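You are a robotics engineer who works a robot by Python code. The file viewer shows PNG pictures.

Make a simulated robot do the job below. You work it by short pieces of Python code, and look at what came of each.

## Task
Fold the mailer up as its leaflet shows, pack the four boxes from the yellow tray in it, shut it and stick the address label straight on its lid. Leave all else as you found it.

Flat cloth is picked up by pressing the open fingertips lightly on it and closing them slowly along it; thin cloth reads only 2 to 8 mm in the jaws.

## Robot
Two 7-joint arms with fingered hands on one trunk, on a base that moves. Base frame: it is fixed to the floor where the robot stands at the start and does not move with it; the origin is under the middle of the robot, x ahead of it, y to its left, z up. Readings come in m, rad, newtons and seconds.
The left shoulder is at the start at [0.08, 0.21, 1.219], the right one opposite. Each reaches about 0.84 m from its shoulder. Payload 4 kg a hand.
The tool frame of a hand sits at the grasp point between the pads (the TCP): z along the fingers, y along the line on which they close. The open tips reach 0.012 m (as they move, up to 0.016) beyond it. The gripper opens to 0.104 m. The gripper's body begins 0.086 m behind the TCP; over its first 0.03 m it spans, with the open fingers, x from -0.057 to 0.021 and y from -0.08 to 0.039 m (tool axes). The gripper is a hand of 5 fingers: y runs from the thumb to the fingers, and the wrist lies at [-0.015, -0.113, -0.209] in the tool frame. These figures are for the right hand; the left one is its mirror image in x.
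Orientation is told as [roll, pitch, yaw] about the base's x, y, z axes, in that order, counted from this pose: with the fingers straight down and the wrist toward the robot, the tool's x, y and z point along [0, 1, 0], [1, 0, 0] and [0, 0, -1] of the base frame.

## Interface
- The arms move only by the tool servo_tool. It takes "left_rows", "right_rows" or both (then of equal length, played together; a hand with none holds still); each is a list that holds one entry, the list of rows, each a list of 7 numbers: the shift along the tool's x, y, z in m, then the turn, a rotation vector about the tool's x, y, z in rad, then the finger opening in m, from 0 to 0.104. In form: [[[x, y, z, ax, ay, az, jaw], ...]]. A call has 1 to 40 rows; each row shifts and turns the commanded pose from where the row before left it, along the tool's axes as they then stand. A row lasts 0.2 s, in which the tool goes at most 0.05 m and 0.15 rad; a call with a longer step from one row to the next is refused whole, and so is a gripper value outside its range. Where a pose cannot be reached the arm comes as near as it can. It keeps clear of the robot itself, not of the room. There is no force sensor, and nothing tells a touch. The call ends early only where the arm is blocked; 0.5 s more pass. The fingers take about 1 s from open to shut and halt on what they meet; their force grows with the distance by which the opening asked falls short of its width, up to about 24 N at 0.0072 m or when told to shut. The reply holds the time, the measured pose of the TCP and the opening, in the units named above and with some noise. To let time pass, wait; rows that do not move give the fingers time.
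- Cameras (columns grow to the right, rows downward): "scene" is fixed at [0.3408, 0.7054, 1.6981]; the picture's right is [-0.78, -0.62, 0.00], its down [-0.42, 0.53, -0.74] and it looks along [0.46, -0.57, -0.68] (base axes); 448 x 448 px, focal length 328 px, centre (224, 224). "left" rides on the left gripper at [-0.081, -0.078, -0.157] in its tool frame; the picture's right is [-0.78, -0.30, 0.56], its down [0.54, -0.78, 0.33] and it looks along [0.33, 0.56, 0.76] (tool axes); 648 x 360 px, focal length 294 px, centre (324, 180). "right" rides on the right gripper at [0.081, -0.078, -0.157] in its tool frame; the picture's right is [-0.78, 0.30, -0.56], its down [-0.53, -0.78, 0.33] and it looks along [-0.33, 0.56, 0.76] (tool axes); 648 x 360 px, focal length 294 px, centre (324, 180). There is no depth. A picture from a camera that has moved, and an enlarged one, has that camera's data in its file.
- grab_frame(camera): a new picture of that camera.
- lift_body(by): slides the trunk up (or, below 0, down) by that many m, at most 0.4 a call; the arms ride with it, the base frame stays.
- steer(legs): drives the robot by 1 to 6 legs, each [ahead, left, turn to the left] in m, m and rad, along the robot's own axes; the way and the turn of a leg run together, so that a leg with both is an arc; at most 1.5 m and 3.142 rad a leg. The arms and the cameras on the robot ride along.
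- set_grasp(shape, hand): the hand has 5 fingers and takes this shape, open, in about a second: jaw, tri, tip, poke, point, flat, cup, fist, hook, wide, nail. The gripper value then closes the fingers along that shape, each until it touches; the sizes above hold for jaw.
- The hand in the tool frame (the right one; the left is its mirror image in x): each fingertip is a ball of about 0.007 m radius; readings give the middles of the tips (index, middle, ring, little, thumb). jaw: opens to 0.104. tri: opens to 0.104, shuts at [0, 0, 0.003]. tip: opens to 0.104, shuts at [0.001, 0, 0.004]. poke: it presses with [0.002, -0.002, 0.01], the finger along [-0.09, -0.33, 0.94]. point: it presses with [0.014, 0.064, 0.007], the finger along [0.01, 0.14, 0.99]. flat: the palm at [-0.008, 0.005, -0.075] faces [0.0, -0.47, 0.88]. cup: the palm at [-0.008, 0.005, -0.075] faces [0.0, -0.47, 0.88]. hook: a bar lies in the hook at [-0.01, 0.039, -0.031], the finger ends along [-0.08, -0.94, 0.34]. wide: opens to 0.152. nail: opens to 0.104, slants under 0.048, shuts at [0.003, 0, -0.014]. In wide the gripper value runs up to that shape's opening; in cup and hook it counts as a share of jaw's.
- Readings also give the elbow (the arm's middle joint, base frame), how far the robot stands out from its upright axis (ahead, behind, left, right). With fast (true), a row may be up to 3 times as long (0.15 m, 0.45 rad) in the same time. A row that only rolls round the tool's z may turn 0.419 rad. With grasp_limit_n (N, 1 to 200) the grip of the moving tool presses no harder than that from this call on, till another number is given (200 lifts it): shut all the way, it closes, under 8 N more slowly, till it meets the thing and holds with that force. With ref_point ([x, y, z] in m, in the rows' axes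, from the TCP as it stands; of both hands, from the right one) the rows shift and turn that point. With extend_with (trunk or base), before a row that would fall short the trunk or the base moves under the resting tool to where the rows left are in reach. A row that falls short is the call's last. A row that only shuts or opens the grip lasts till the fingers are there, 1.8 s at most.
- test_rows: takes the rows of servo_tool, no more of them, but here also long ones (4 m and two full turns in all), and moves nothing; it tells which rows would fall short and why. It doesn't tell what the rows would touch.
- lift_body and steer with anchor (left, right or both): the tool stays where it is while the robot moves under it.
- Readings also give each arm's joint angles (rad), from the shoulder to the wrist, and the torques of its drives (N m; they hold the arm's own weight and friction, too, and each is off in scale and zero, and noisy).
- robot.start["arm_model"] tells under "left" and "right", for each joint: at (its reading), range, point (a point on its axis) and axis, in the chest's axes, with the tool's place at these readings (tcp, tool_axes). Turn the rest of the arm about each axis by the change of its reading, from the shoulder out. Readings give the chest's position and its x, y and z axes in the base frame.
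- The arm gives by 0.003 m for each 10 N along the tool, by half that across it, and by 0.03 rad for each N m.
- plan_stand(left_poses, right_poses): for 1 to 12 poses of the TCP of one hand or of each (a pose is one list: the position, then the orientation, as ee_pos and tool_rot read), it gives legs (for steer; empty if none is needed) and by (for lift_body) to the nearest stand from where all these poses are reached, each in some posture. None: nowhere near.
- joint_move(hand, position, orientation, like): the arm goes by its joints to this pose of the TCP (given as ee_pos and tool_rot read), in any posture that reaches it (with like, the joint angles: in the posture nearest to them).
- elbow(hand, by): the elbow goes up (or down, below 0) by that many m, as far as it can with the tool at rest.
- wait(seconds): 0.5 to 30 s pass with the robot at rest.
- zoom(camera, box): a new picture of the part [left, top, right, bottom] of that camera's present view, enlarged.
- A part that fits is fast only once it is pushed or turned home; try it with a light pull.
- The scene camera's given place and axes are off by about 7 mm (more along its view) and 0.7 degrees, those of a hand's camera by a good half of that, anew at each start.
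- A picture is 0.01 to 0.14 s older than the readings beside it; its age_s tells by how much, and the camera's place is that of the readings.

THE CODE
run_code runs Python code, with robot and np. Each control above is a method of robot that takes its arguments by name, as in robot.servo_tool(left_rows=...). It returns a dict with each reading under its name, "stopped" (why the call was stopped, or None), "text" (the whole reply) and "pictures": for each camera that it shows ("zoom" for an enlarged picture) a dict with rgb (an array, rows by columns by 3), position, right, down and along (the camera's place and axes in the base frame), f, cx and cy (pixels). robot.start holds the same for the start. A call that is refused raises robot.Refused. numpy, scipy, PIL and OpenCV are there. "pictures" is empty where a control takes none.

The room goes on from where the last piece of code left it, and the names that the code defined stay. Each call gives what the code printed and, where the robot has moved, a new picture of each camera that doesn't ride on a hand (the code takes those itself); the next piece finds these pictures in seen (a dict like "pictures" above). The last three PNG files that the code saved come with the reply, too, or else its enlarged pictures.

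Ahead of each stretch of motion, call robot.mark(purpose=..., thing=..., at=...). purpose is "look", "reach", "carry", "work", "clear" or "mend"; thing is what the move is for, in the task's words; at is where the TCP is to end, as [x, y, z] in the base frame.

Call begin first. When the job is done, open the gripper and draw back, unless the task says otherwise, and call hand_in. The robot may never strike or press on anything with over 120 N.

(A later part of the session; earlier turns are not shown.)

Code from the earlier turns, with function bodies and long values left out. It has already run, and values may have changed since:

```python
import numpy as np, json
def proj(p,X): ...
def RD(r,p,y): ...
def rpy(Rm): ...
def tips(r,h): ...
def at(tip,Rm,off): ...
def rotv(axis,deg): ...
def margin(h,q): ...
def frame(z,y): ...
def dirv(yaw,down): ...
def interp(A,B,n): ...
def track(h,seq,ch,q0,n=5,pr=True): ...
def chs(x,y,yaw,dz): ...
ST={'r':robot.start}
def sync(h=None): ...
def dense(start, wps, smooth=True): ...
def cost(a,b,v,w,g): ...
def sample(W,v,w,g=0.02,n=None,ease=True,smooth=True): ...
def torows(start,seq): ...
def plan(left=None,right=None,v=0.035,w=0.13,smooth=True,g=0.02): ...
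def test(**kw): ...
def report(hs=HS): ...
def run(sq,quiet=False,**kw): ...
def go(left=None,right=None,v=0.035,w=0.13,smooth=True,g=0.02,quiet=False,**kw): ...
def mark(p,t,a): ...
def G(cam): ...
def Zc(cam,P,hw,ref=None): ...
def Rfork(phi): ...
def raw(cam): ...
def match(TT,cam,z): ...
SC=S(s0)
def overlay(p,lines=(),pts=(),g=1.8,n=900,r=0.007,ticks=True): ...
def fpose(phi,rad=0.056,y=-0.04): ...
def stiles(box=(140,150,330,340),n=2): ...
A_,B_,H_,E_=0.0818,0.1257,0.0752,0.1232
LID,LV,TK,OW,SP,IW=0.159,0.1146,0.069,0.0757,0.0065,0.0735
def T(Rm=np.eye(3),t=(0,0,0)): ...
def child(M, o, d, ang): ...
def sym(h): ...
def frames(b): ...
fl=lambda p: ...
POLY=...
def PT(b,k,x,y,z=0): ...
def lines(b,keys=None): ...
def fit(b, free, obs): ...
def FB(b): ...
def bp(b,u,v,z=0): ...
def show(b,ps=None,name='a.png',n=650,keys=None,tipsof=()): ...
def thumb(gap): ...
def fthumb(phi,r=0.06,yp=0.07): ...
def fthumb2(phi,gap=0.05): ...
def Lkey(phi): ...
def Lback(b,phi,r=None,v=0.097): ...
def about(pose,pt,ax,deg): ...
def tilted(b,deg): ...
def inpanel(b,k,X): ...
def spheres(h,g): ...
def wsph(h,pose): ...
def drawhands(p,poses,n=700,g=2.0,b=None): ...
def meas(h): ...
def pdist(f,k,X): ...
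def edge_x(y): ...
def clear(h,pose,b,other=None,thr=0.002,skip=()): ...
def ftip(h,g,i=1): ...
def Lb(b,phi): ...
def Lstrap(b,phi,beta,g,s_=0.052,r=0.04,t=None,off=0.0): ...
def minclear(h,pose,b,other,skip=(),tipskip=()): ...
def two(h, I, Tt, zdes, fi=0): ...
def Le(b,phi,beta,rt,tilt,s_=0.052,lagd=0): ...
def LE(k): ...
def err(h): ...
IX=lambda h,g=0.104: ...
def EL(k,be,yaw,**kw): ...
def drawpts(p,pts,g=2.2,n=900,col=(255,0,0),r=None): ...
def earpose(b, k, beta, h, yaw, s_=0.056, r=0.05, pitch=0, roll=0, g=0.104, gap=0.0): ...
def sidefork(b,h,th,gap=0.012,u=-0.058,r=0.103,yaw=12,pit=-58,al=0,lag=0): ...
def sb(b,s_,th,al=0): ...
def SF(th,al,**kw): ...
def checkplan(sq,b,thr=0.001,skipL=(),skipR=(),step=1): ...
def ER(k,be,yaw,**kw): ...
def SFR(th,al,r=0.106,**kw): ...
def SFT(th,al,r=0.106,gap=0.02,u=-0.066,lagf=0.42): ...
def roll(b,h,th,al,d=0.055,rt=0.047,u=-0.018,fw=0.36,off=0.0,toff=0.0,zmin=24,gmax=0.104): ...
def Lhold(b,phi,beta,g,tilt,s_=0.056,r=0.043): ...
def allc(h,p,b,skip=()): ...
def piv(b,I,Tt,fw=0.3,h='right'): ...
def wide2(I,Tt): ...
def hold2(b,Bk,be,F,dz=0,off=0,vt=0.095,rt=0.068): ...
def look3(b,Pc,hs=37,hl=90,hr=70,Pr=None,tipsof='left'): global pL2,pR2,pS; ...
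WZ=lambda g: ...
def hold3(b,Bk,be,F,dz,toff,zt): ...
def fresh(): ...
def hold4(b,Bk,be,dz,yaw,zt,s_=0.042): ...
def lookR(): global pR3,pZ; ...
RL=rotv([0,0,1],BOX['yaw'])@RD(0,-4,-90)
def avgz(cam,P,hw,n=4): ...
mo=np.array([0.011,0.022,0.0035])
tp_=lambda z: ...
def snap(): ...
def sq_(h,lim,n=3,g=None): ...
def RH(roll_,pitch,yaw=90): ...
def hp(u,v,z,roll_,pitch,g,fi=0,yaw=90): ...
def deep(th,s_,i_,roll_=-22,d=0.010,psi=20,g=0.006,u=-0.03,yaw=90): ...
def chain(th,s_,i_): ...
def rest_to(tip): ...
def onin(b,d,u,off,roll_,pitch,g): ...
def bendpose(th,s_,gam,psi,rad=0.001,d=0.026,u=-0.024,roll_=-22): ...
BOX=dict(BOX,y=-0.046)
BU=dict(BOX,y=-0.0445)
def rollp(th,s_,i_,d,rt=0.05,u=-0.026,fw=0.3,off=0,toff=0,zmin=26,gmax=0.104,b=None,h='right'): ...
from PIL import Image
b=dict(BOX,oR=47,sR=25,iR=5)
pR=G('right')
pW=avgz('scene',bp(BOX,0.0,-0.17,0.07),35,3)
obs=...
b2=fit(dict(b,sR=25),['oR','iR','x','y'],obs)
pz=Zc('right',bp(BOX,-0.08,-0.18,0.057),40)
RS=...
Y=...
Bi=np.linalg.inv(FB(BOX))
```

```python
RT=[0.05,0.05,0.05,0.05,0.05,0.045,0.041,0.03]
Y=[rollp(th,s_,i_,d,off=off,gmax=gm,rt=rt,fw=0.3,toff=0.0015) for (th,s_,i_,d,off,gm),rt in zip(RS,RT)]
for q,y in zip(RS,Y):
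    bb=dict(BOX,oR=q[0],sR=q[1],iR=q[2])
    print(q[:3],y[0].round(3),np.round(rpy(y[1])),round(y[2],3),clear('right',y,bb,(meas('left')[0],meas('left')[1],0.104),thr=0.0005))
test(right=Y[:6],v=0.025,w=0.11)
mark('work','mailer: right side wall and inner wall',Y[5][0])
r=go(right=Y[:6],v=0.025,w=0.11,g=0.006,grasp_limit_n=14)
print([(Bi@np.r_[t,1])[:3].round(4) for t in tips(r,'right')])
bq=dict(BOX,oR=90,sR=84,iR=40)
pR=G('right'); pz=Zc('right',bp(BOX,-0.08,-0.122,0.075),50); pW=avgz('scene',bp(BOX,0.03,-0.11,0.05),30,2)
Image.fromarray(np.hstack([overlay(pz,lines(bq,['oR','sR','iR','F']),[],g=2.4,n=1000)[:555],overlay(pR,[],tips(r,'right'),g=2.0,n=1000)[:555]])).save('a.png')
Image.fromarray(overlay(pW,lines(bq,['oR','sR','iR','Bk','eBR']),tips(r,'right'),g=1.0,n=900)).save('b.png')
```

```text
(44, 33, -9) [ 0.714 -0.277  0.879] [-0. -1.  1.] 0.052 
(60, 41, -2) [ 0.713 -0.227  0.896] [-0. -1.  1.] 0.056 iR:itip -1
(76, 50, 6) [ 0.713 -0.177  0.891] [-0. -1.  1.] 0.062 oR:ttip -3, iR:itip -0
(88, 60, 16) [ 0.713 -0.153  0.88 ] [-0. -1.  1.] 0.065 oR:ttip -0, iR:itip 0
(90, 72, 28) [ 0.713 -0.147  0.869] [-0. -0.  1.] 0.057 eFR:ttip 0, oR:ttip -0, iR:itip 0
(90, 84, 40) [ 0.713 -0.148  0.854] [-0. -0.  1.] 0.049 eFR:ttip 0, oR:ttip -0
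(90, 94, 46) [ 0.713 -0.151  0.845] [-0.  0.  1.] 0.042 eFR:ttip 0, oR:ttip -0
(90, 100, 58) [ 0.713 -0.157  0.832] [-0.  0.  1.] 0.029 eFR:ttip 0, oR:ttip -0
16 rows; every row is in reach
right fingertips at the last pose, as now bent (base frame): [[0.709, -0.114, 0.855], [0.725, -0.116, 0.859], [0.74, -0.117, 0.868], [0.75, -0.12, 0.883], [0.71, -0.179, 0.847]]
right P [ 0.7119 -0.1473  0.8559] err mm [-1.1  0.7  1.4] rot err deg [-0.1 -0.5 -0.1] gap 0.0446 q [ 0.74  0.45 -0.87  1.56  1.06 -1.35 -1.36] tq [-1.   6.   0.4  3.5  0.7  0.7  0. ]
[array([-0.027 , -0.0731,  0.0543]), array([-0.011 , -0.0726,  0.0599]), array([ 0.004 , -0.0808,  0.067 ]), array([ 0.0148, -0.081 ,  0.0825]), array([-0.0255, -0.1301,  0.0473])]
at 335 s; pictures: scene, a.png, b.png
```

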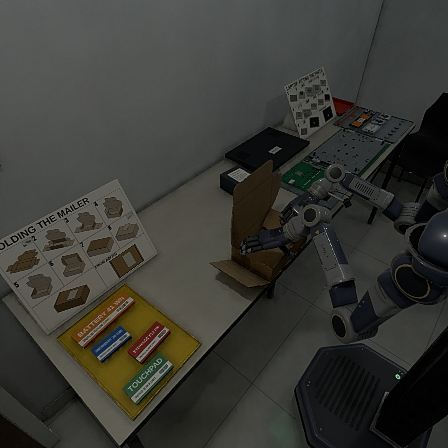

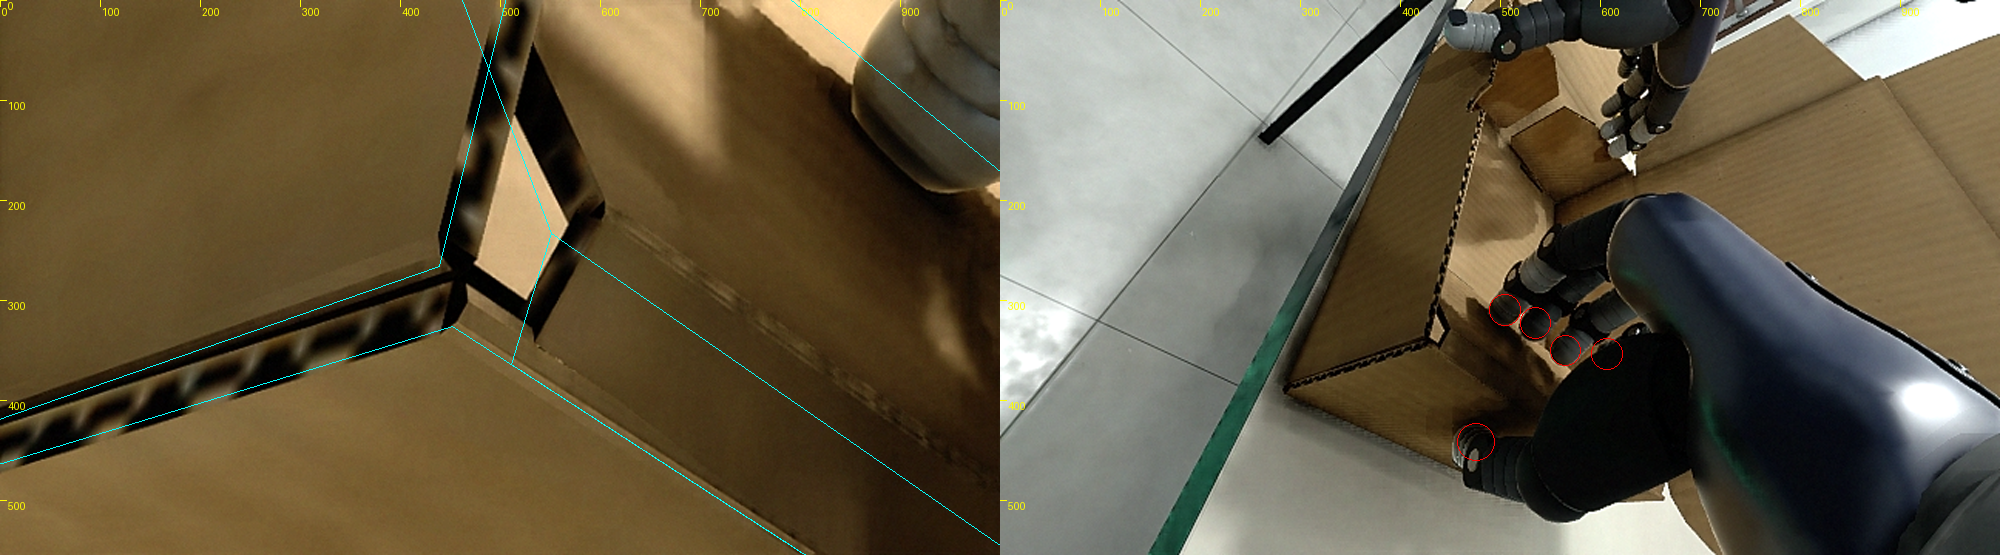

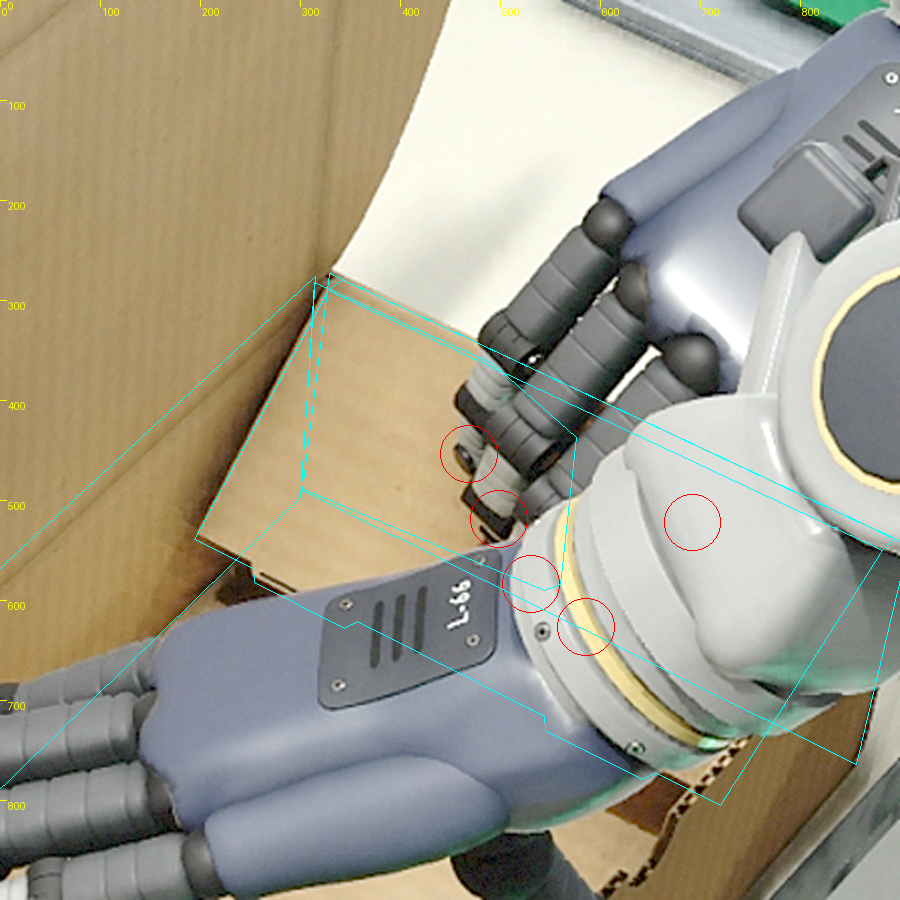

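```python
def sdir(p,n,s_,th=90,k='R',b=None):
    b=dict(b or BOX,**{'o'+k:th,'s'+k:s_}); sg=-1 if k=='R' else 1
    a=proj(p,PT(b,'s'+k,0,sg*0.079))*n/p['rgb'].shape[1]; c=proj(p,PT(b,'s'+k,SP,sg*0.079))*n/p['rgb'].shape[1]; return (c-a).round(0),np.degrees(np.arctan2(*(c-a)[::-1])).round(1)
for s_ in (60,70,80,90,100): print(s_,sdir(pz,1000,s_))
pz2=avgz('right',bp(BOX,-0.078,-0.121,0.076),22,3)
for s_ in (60,70,80,90,100): print(s_,sdir(pz2,1200,s_))
Image.fromarray(overlay(pz2,[],[],g=1.0,n=1200)).save('a.png')
r=robot.wait(seconds=0.5) if False else ST['r']
print(err('left'))
```

```text
60 (array([  78., -128.]), np.float64(-58.6))
70 (array([  63., -132.]), np.float64(-64.4))
80 (array([  47., -132.]), np.float64(-70.5))
90 (array([  29., -128.]), np.float64(-77.2))
100 (array([  11., -120.]), np.float64(-84.9))
60 (array([ 210., -344.]), np.float64(-58.6))
70 (array([ 170., -355.]), np.float64(-64.4))
80 (array([ 126., -355.]), np.float64(-70.5))
90 (array([  78., -344.]), np.float64(-77.2))
100 (array([  29., -324.]), np.float64(-84.9))
[ 0.0007 -0.0011  0.0063]
at 335 s; pictures: a.png
```

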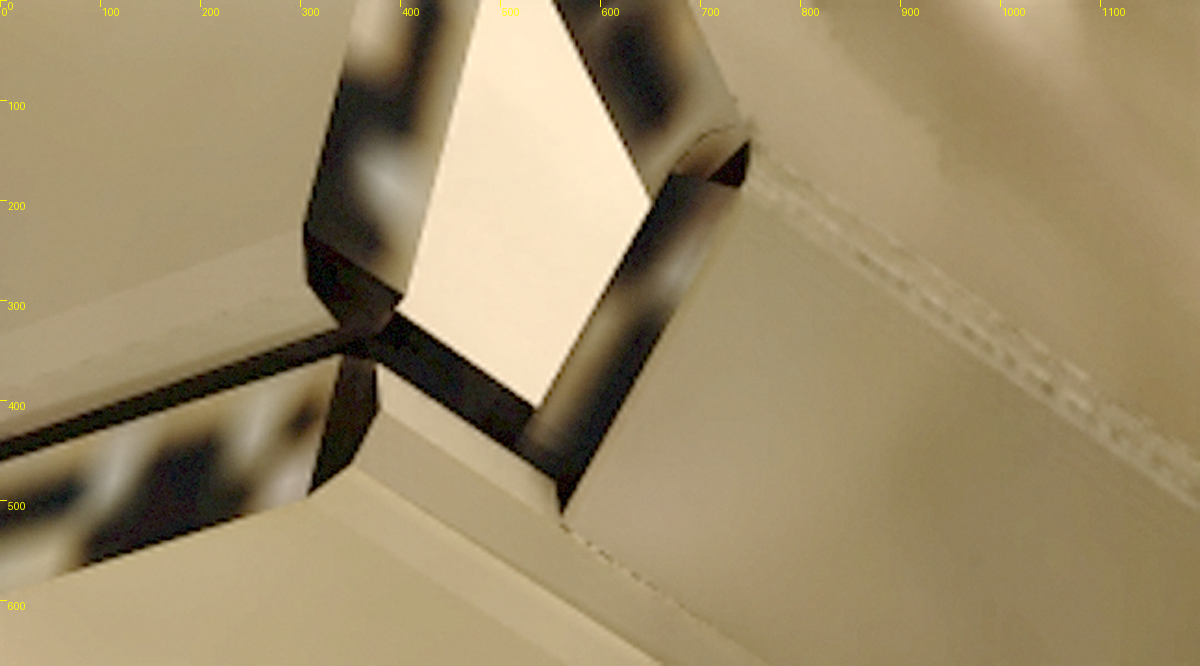

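```python
y=rollp(90,77,73,0.057,rt=0.037,fw=0.3,toff=0.0015)
ym=rollp(90,71,67,0.055,rt=0.042,fw=0.3,toff=0.0015)
for q in (ym,y): print(q[0].round(4),np.degrees(rpy(q[1])).round(),round(q[2],3),(Bi@np.r_[q[0]+q[1]@ftip('right',q[2],0),1])[:3].round(4))
print(clear('right',y,dict(BOX,oR=90,sR=77,iR=73),(meas('left')[0],meas('left')[1],0.104),thr=0.0005))
mark('work','mailer: right inner wall',y[0])
r=go(right=[ym,y],v=0.012,w=0.07,g=0.004)
print([(Bi@np.r_[t,1])[:3].round(4) for t in tips(r,'right')])
pz2=avgz('right',bp(BOX,-0.078,-0.121,0.076),22,3)
for s_ in (60,70,80,90,100): print(s_,sdir(pz2,1200,s_))
Image.fromarray(overlay(pz2,[],[],g=1.0,n=1200)).save('a.png')
bq=dict(BOX,oR=90,sR=77,iR=73,Bk=90)
pW=avgz('scene',bp(BOX,0.04,-0.10,0.04),24,2)
Image.fromarray(overlay(pW,lines(bq,['oR','sR','iR','Bk','base']),[],g=1.0,n=900)).save('b.png')
```

```text
[ 0.713  -0.1505  0.8473] [-17.  -3.  85.] 0.043 [-0.026  -0.0754  0.0426]
[ 0.713  -0.1536  0.8394] [-17.   3.  84.] 0.036 [-0.026  -0.0825  0.032 ]
eFR:ttip 0, oR:ttip -0
right P [ 0.7124 -0.1539  0.8413] err mm [-0.6 -0.3  1.9] rot err deg [-0.4 -0.   0.1] gap 0.0318 q [ 0.67  0.49 -0.95  1.59  0.83 -1.37 -1.22] tq [-1.2  6.3  0.3  3.6  0.7  1.   0.1]
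[array([-0.0266, -0.0883,  0.034 ]), array([-0.0116, -0.0868,  0.0401]), array([ 0.0041, -0.0906,  0.0467]), array([ 0.0159, -0.0898,  0.0634]), array([-0.0255, -0.1298,  0.0404])]
60 (array([ 260., -338.]), np.float64(-52.4))
70 (array([ 223., -363.]), np.float64(-58.5))
80 (array([ 179., -377.]), np.float64(-64.6))
90 (array([ 131., -380.]), np.float64(-71.0))
100 (array([  80., -372.]), np.float64(-77.9))
at 337 s; pictures: scene, a.png, b.png
```

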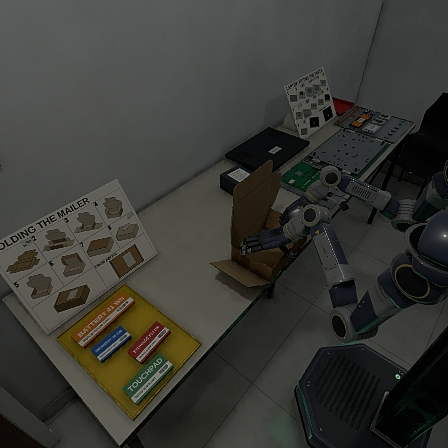

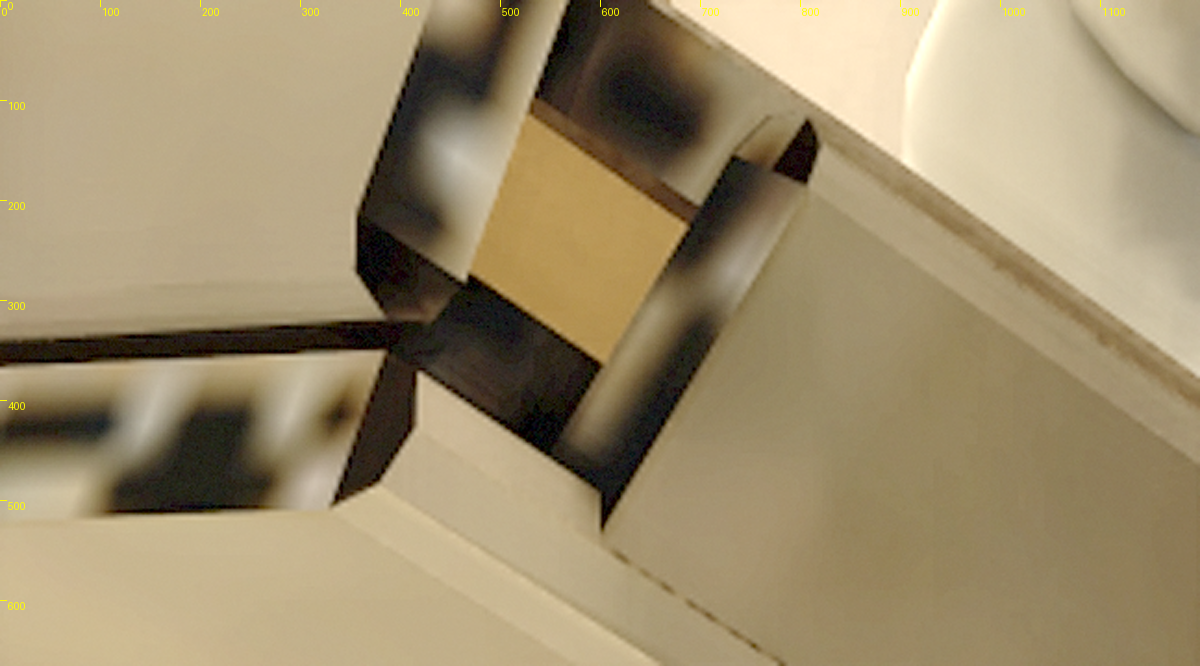

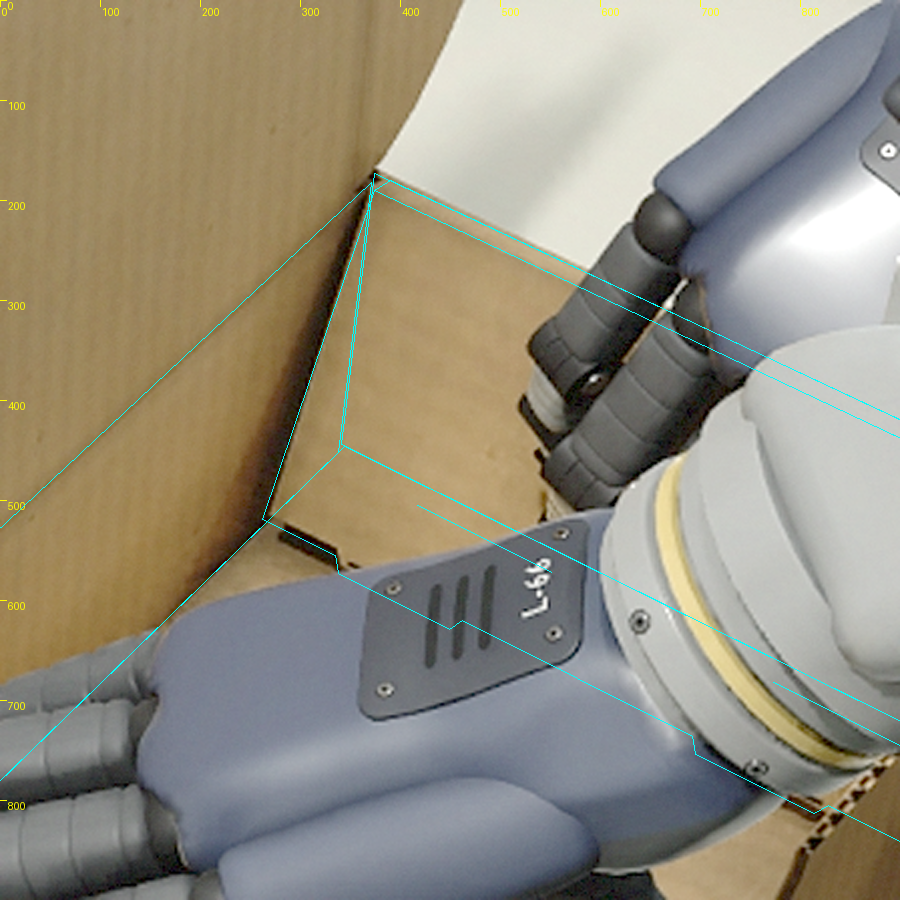

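```python
import linecache
ks=[k for k in linecache.cache if 'site-packages' not in k and '/usr/' not in k]
print(len(ks),ks[:3],ks[-3:])
print(rollp.__code__.co_filename, hold4.__code__.co_filename, snap.__code__.co_filename)
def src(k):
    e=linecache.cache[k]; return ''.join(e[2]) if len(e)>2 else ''
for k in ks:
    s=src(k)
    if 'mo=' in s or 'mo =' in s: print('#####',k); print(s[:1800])
```

```text
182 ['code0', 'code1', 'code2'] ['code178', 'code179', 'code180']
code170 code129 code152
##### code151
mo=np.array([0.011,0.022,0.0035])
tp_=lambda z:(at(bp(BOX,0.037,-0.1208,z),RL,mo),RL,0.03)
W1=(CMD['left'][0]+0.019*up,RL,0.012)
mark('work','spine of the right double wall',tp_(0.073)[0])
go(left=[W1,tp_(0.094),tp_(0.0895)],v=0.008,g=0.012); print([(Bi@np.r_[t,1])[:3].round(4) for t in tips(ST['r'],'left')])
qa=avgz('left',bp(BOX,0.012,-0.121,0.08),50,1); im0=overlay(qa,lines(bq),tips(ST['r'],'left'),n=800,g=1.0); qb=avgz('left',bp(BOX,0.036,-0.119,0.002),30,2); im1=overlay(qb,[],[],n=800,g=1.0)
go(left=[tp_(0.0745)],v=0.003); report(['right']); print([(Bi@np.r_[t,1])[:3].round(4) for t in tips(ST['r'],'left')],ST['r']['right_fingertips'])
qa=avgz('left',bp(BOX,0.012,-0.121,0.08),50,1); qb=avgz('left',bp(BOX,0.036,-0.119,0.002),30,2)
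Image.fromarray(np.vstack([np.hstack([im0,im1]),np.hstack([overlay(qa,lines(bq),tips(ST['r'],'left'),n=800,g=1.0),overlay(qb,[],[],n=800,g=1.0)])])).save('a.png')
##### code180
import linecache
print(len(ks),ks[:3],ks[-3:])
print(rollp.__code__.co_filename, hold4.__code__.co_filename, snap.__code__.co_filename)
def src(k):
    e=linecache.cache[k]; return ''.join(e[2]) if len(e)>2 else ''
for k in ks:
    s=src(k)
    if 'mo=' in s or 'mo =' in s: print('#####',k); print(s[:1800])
at 337 s; pictures: none, as the robot has not moved
```

```python
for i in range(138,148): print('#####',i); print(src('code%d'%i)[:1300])
print(np.degrees(rpy(RL)))
```

```text
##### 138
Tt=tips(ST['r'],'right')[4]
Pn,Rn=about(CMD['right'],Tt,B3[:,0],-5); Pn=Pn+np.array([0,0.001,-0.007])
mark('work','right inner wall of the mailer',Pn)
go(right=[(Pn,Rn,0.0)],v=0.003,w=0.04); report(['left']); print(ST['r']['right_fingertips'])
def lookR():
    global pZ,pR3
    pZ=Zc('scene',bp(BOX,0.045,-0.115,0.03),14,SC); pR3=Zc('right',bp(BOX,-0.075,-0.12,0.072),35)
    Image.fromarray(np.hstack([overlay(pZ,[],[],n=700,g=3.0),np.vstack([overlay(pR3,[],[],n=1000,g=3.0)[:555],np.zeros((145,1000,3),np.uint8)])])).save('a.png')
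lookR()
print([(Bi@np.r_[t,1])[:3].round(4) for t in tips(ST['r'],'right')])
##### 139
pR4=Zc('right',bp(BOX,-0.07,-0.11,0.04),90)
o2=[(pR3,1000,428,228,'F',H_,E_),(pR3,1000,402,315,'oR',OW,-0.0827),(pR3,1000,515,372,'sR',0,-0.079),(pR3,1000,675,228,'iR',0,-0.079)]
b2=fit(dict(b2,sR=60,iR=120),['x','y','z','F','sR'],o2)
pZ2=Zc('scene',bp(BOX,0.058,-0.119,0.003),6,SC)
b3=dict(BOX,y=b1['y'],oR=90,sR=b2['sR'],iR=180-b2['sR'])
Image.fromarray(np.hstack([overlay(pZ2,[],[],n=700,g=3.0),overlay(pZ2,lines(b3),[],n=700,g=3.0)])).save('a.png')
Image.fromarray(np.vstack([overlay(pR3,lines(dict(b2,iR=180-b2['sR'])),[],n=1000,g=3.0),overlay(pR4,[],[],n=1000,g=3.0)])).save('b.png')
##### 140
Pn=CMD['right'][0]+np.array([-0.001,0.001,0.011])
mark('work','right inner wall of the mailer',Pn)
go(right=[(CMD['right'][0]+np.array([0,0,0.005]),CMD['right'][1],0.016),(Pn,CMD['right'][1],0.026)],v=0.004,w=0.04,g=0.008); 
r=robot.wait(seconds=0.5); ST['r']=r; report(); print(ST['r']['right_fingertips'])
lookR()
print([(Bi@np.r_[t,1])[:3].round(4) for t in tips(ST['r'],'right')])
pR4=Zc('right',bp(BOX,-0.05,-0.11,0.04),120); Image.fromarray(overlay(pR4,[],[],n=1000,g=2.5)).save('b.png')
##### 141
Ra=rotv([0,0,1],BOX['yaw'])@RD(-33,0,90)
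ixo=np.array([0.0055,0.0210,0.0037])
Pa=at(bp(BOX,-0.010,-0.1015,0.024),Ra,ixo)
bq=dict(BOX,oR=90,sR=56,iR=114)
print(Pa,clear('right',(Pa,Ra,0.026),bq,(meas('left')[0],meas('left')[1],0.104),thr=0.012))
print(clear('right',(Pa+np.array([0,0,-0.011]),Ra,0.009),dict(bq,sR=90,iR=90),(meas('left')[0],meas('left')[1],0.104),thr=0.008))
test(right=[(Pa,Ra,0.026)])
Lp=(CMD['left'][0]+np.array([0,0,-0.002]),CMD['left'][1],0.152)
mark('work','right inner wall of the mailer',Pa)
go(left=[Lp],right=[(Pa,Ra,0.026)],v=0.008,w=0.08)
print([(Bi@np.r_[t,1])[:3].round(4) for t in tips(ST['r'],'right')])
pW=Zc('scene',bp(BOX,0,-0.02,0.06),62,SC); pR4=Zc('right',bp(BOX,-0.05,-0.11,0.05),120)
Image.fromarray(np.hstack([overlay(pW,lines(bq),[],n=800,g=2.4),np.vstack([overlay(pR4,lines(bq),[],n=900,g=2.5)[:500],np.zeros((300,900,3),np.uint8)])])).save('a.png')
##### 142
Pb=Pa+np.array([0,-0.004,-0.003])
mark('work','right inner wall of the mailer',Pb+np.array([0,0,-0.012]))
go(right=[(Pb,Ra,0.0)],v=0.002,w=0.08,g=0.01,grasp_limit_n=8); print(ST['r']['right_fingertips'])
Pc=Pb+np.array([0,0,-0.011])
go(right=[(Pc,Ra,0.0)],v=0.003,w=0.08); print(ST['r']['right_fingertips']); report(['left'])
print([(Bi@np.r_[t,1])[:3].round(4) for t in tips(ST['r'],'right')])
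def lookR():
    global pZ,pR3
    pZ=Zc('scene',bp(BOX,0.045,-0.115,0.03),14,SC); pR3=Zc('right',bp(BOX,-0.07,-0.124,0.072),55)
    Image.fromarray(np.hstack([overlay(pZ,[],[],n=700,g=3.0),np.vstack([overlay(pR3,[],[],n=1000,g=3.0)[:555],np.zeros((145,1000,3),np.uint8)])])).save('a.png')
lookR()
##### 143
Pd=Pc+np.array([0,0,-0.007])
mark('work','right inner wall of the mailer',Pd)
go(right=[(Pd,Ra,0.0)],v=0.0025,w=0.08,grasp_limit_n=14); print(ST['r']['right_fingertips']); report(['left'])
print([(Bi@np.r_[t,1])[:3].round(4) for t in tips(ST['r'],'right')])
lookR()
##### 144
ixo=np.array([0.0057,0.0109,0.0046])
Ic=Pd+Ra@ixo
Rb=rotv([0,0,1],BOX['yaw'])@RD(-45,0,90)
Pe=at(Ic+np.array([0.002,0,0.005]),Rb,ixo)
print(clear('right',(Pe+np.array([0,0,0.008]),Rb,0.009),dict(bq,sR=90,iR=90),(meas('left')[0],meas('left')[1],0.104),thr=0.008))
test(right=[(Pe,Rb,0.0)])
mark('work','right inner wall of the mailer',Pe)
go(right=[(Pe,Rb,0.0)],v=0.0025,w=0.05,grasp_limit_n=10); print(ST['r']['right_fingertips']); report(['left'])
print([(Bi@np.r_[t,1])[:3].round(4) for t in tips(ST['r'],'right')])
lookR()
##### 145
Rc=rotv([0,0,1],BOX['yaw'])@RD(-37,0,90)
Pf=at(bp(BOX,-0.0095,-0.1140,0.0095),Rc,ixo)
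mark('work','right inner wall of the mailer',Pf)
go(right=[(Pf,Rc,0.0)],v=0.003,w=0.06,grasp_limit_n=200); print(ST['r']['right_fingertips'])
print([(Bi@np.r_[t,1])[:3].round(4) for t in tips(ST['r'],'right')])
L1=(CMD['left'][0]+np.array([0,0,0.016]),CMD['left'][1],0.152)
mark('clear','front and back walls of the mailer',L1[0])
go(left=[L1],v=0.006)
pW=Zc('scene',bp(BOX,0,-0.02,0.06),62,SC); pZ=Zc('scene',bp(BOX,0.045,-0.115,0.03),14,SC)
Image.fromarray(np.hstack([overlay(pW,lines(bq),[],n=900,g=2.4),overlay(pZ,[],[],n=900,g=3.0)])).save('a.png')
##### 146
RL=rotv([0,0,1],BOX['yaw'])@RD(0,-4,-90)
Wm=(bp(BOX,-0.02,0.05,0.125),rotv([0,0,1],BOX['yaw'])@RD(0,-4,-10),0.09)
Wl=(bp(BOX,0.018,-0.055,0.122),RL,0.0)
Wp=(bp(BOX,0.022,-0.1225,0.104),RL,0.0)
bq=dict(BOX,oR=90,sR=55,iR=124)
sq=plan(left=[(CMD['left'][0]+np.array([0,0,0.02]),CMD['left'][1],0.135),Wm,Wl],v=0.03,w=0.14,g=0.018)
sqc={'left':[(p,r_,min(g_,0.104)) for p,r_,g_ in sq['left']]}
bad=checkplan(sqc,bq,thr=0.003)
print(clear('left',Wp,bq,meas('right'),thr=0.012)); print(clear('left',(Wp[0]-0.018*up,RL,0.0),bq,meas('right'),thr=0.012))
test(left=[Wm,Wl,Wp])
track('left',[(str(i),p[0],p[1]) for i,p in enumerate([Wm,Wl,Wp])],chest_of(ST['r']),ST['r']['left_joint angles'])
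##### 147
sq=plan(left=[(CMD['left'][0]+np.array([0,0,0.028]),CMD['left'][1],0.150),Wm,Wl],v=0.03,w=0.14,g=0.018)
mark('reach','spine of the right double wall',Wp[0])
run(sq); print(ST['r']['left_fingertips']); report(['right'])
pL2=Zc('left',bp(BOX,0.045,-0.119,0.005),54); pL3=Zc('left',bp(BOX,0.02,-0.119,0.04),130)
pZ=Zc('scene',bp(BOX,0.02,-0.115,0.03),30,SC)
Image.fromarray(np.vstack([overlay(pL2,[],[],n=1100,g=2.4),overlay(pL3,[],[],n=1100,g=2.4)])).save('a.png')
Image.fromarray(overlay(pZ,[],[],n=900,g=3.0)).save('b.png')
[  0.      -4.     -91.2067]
at 337 s; pictures: none, as the robot has not moved
```

```python
Q1=(bp(BOX,-0.021,-0.1165,0.031),RH(-25,2),0.020)
Q2=(bp(BOX,-0.014,-0.1222,0.027),RH(-35,0),0.0)
bq=dict(BOX,oR=90,sR=76,iR=104,Bk=90,F=89)
oth=(meas('left')[0],meas('left')[1],0.104)
print(clear('right',Q1,dict(bq,iR=92),oth,thr=0.006)); print(clear('right',(Q2[0],Q2[1],0.006),bq,oth,thr=0.006))
RL=rotv([0,0,1],BOX['yaw'])@RD(0,-4,-90)
print(clear('left',tp_(0.08),bq,(Q2[0],Q2[1],0.006),thr=0.012))
test(right=[Q1,Q2])
```

```text
eFR:ttip 1, oR:ttip 1, iR:itip 0
eFR:ttip -0, eBR:ltip 5, oR:ttip -1, sR:palm1 5, iR:itip -1
eBR:mtip 2, lid:palm2 -1, tuck:wrist 0, dR:lmcp 1, oR:mtip -2, sR:mtip -6, iR:mtip -6, HAND:itip -8
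5 rows; every row is in reach
right fingertips at the last pose, as now bent (base frame): [[0.718, -0.147, 0.822], [0.732, -0.144, 0.832], [0.744, -0.147, 0.845], [0.749, -0.146, 0.863], [0.723, -0.19, 0.827]]
at 337 s; pictures: scene
```

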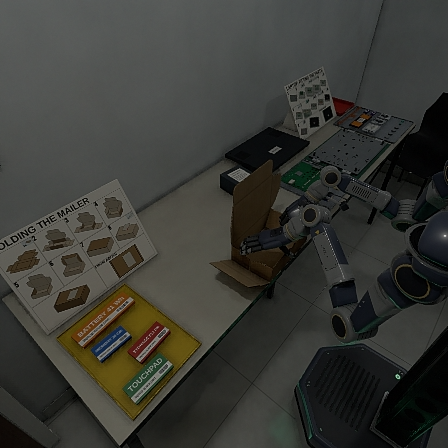

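```python
mark('work','mailer: right inner wall',Q2[0])
r=go(right=[Q1,Q2],v=0.005,w=0.06,g=0.005)
print([(Bi@np.r_[t,1])[:3].round(4) for t in tips(r,'right')], np.linalg.norm(tips(r,'right')[0]-tips(r,'right')[4]).round(4)); print(err('left'))
pz2=avgz('right',bp(BOX,-0.078,-0.121,0.076),26,3)
for s_ in (60,70,80,90,100): print(s_,sdir(pz2,1200,s_))
Image.fromarray(overlay(pz2,[],[],g=1.0,n=1200)).save('a.png')
pW=avgz('scene',bp(BOX,0.045,-0.115,0.03),16,3)
Image.fromarray(np.hstack([overlay(pW,lines(bq,['oR','sR','iR','Bk','base']),[],g=1.0,n=800),overlay(pW,[],[],g=1.0,n=800)])).save('b.png')
```

```text
right P [ 0.72   -0.165   0.8307] err mm [-3.1  3.3  2.7] rot err deg [-0.2 -0.2  0.4] gap 0.016 q [ 0.89  0.25 -0.96  1.66  0.85 -1.21 -1.73] tq [ 0.8  5.7  0.8  3.  -0.   1.   0. ]
[array([-0.0205, -0.1082,  0.0254]), array([-0.007 , -0.1059,  0.0338]), array([ 0.0046, -0.1066,  0.0456]), array([ 0.0101, -0.1056,  0.064 ]), array([-0.0153, -0.1272,  0.0291])] 0.0201
[0.0005 0.0016 0.0031]
60 (array([ 247., -245.]), np.float64(-44.8))
70 (array([ 194., -268.]), np.float64(-54.1))
80 (array([ 136., -283.]), np.float64(-64.4))
90 (array([  74., -290.]), np.float64(-75.6))
100 (array([  11., -288.]), np.float64(-87.8))
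at 339 s; pictures: scene, a.png, b.png
```

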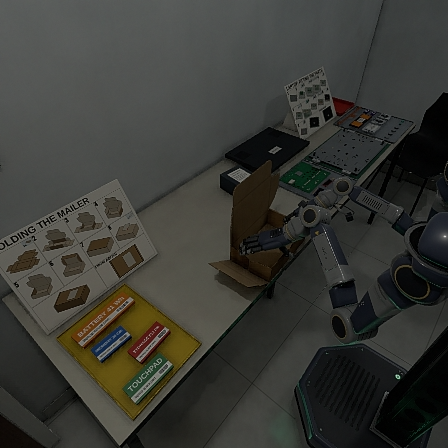

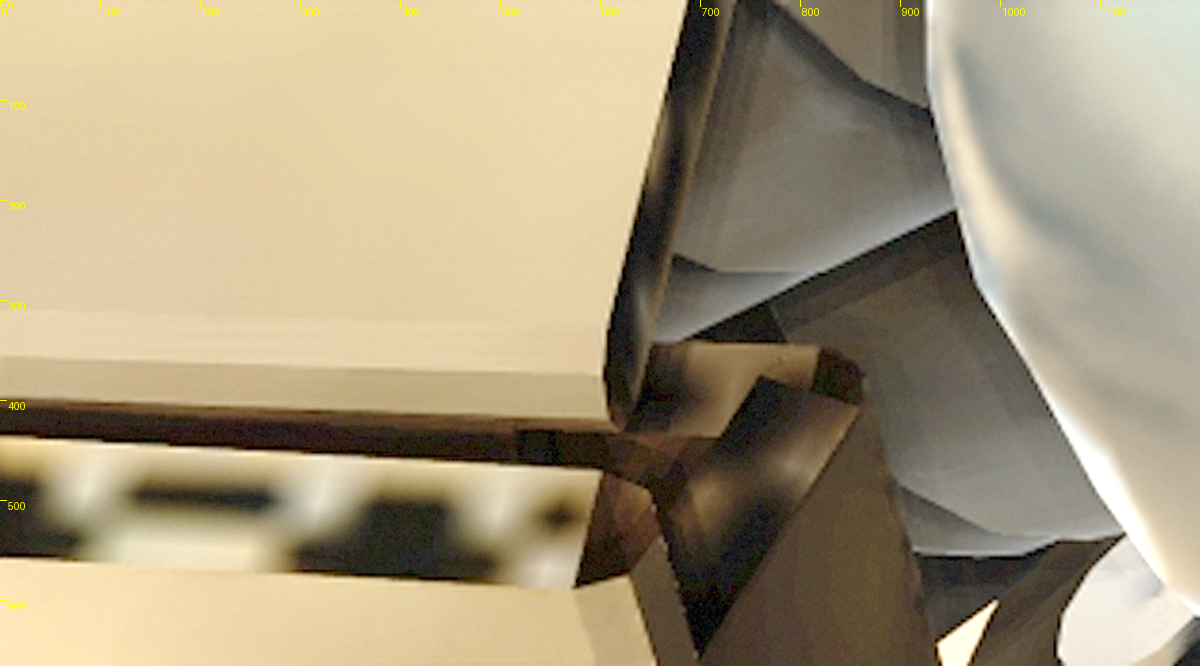

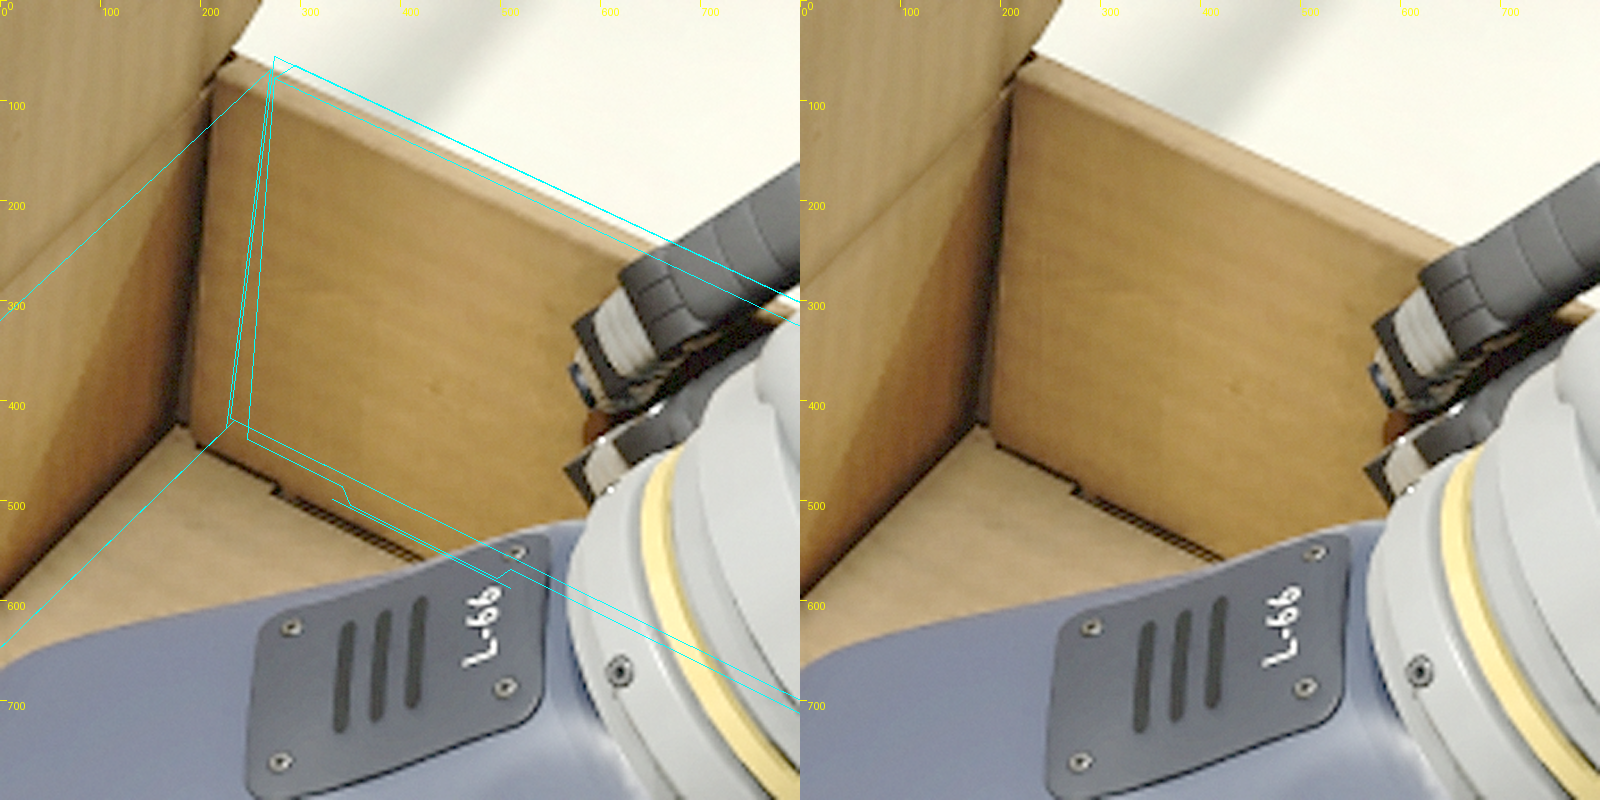

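```python
pL=G('left'); pR=G('right')
pV=avgz('scene',bp(BOX,0.052,-0.117,0.003),7,8)
pW=Zc('scene',bp(BOX,0,-0.02,0.06),62,SC)
Image.fromarray(overlay(pW,lines(bq),[],n=1000,g=2.4)).save('a.png')
Image.fromarray(overlay(pV,[],[],n=900,g=1.0)).save('b.png')
Image.fromarray(np.vstack([overlay(pL,lines(bq),tips(ST['r'],'left'),n=1100,g=1.8),overlay(pR,lines(bq),tips(ST['r'],'right'),n=1100,g=1.8)])).save('c.png')
```

```text
at 339 s; pictures: a.png, b.png, c.png
```

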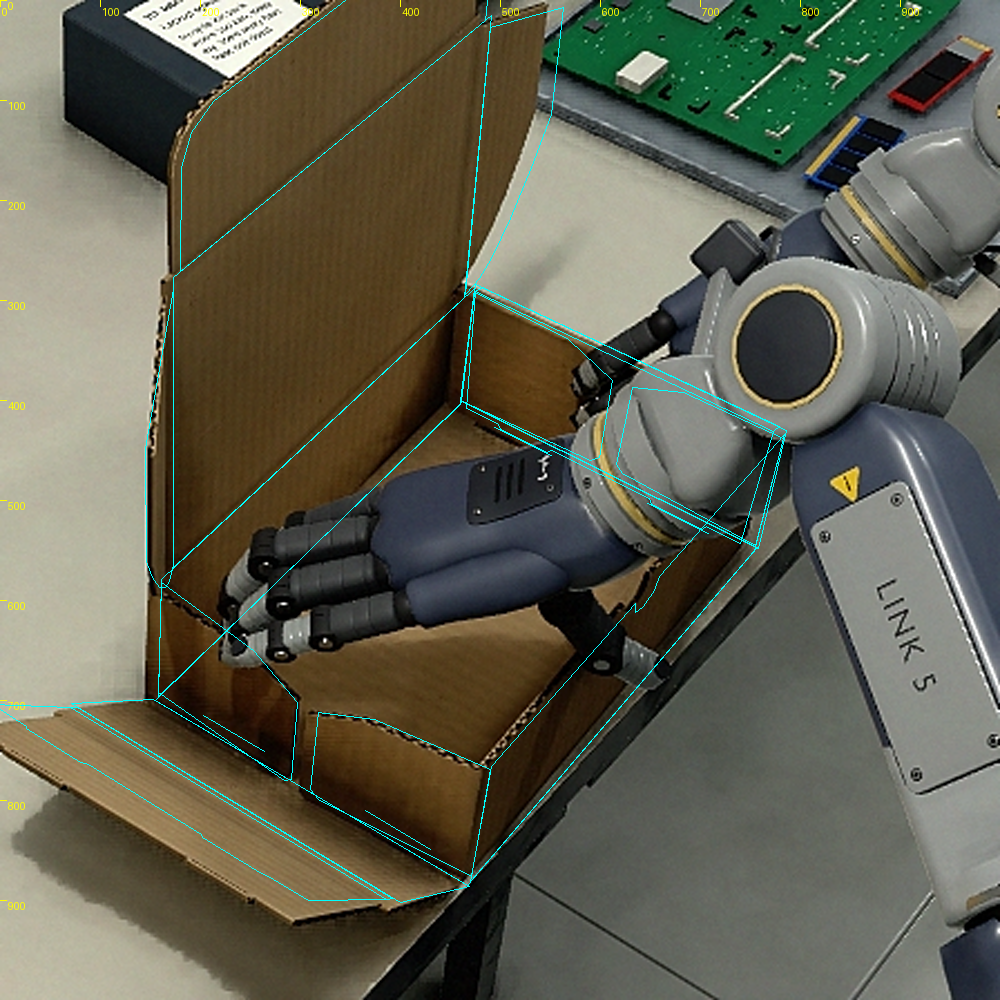

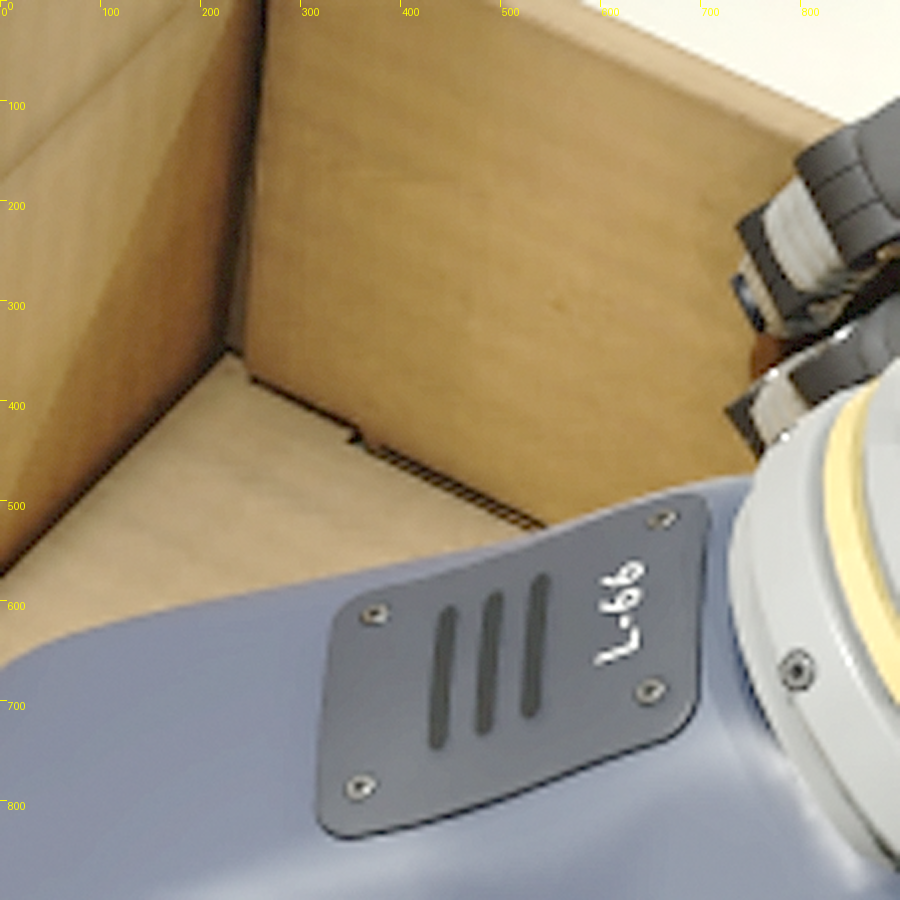

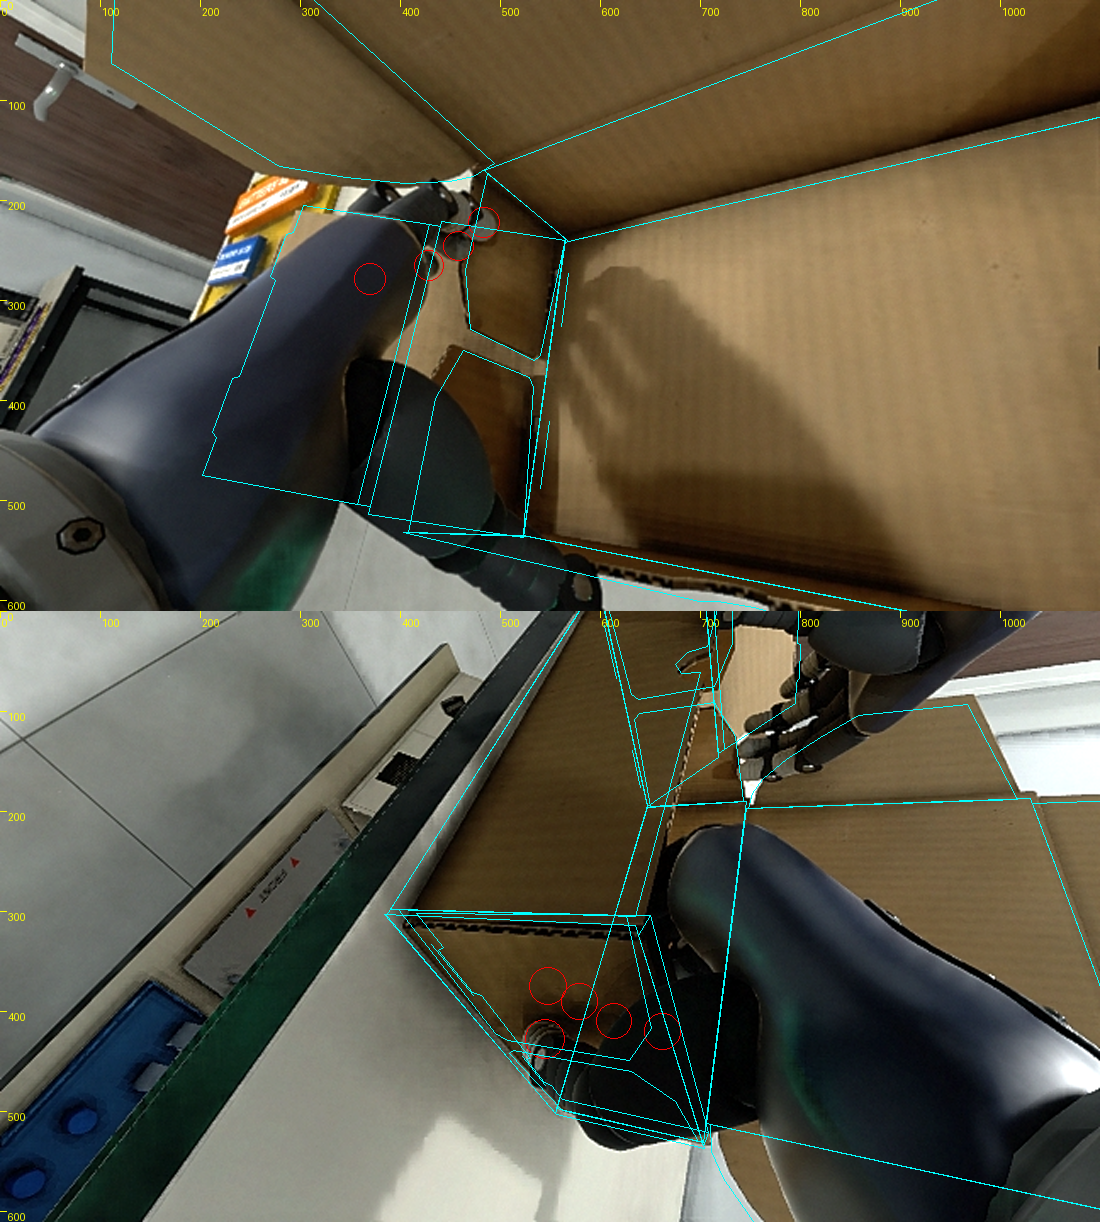

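```python
obs=[(pW,1000,148,697,'base',A_,B_),(pW,1000,484,767,'F',H_,-E_),(pW,1000,166,279,'lid',LID,LV),(pW,1000,153,590,'Bk',H_,E_),(pW,1000,463,286,'oR',OW,0.0827),(pW,1000,293,921,'iL',IW,0.0758),(pW,1000,380,906,'oL',OW,0.0827),
     (pR,1100,402,922-611,'base',-A_,-B_),(pR,1100,634,935-611,'oR',OW,-0.0827),(pL,1100,553,236,'base',A_,B_)]
print(PT(bq,'iL',IW,0.0758),PT(bq,'oL',OW,0.0827))
b1=fit(bq,['x','y','yaw','Bk','F','oL','iL','lid'],obs)
BOX=dict(b1,sR=73,iR=107); Bi=np.linalg.inv(FB(BOX)); B3=FB(BOX)[:3,:3]
print([(Bi@np.r_[t,1])[:3].round(4) for t in tips(ST['r'],'right')])
RL=rotv([0,0,1],BOX['yaw'])@RD(0,-4,-90)
for ro in (0,6,10):
  for uu in (0.03,0.037,0.044):
    Rx=rotv([0,0,1],BOX['yaw'])@RD(ro,-4,-90)
    p=(at(bp(BOX,uu,-0.1215,0.084),Rx,mo),Rx,0.03); print(ro,uu,(Rx[:,2]).round(2),clear('left',p,BOX,(meas('right')[0],meas('right')[1],0.006),thr=0.008,skip=('sR','iR','oR','eBR')))
Image.fromarray(overlay(pW,lines(BOX),[],n=1000,g=2.4)).save('a.png')
```

```text
[0.6596 0.1947 0.9054] [0.653  0.1372 0.8498]
{'x': 0.7413, 'y': -0.0424, 'yaw': 0.7338, 'Bk': 92.9984, 'F': 87.5088, 'oL': 38.1634, 'iL': 0.5704, 'lid': -4.7671} res mm [3.1 0.6 1.3 2.3 1.5 1.5 2.8 0.4 2.2 4.5]
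[array([-0.0263, -0.1115,  0.0254]), array([-0.0127, -0.1094,  0.0338]), array([-0.0011, -0.1102,  0.0456]), array([ 0.0044, -0.1092,  0.064 ]), array([-0.0212, -0.1306,  0.0291])]
0 0.03 [ 0.   -0.07 -1.  ] lid:palm2 3, tuck:wrist 5, dR:lmcp 4, HAND:itip -6
0 0.037 [ 0.   -0.07 -1.  ] lid:palm2 -4, tuck:wrist -2, dR:lmcp -3, HAND:itip -3
0 0.044 [ 0.   -0.07 -1.  ] lid:palm2 -11, tuck:wrist -9, dR:lmcp -9, HAND:itip 1
6 0.03 [ 0.11 -0.07 -0.99] HAND:itip -8
6 0.037 [ 0.11 -0.07 -0.99] lid:ltip 5, dR:ltip 4, HAND:itip -4
6 0.044 [ 0.11 -0.07 -0.99] lid:ltip -1, dR:ltip -3, HAND:itip 0
10 0.03 [ 0.17 -0.07 -0.98] HAND:itip -9
10 0.037 [ 0.17 -0.07 -0.98] lid:ltip 6, dR:ltip 5, HAND:itip -5
10 0.044 [ 0.17 -0.07 -0.98] lid:ltip 0, dR:ltip -2, HAND:itip -0
at 339 s; pictures: a.png
```

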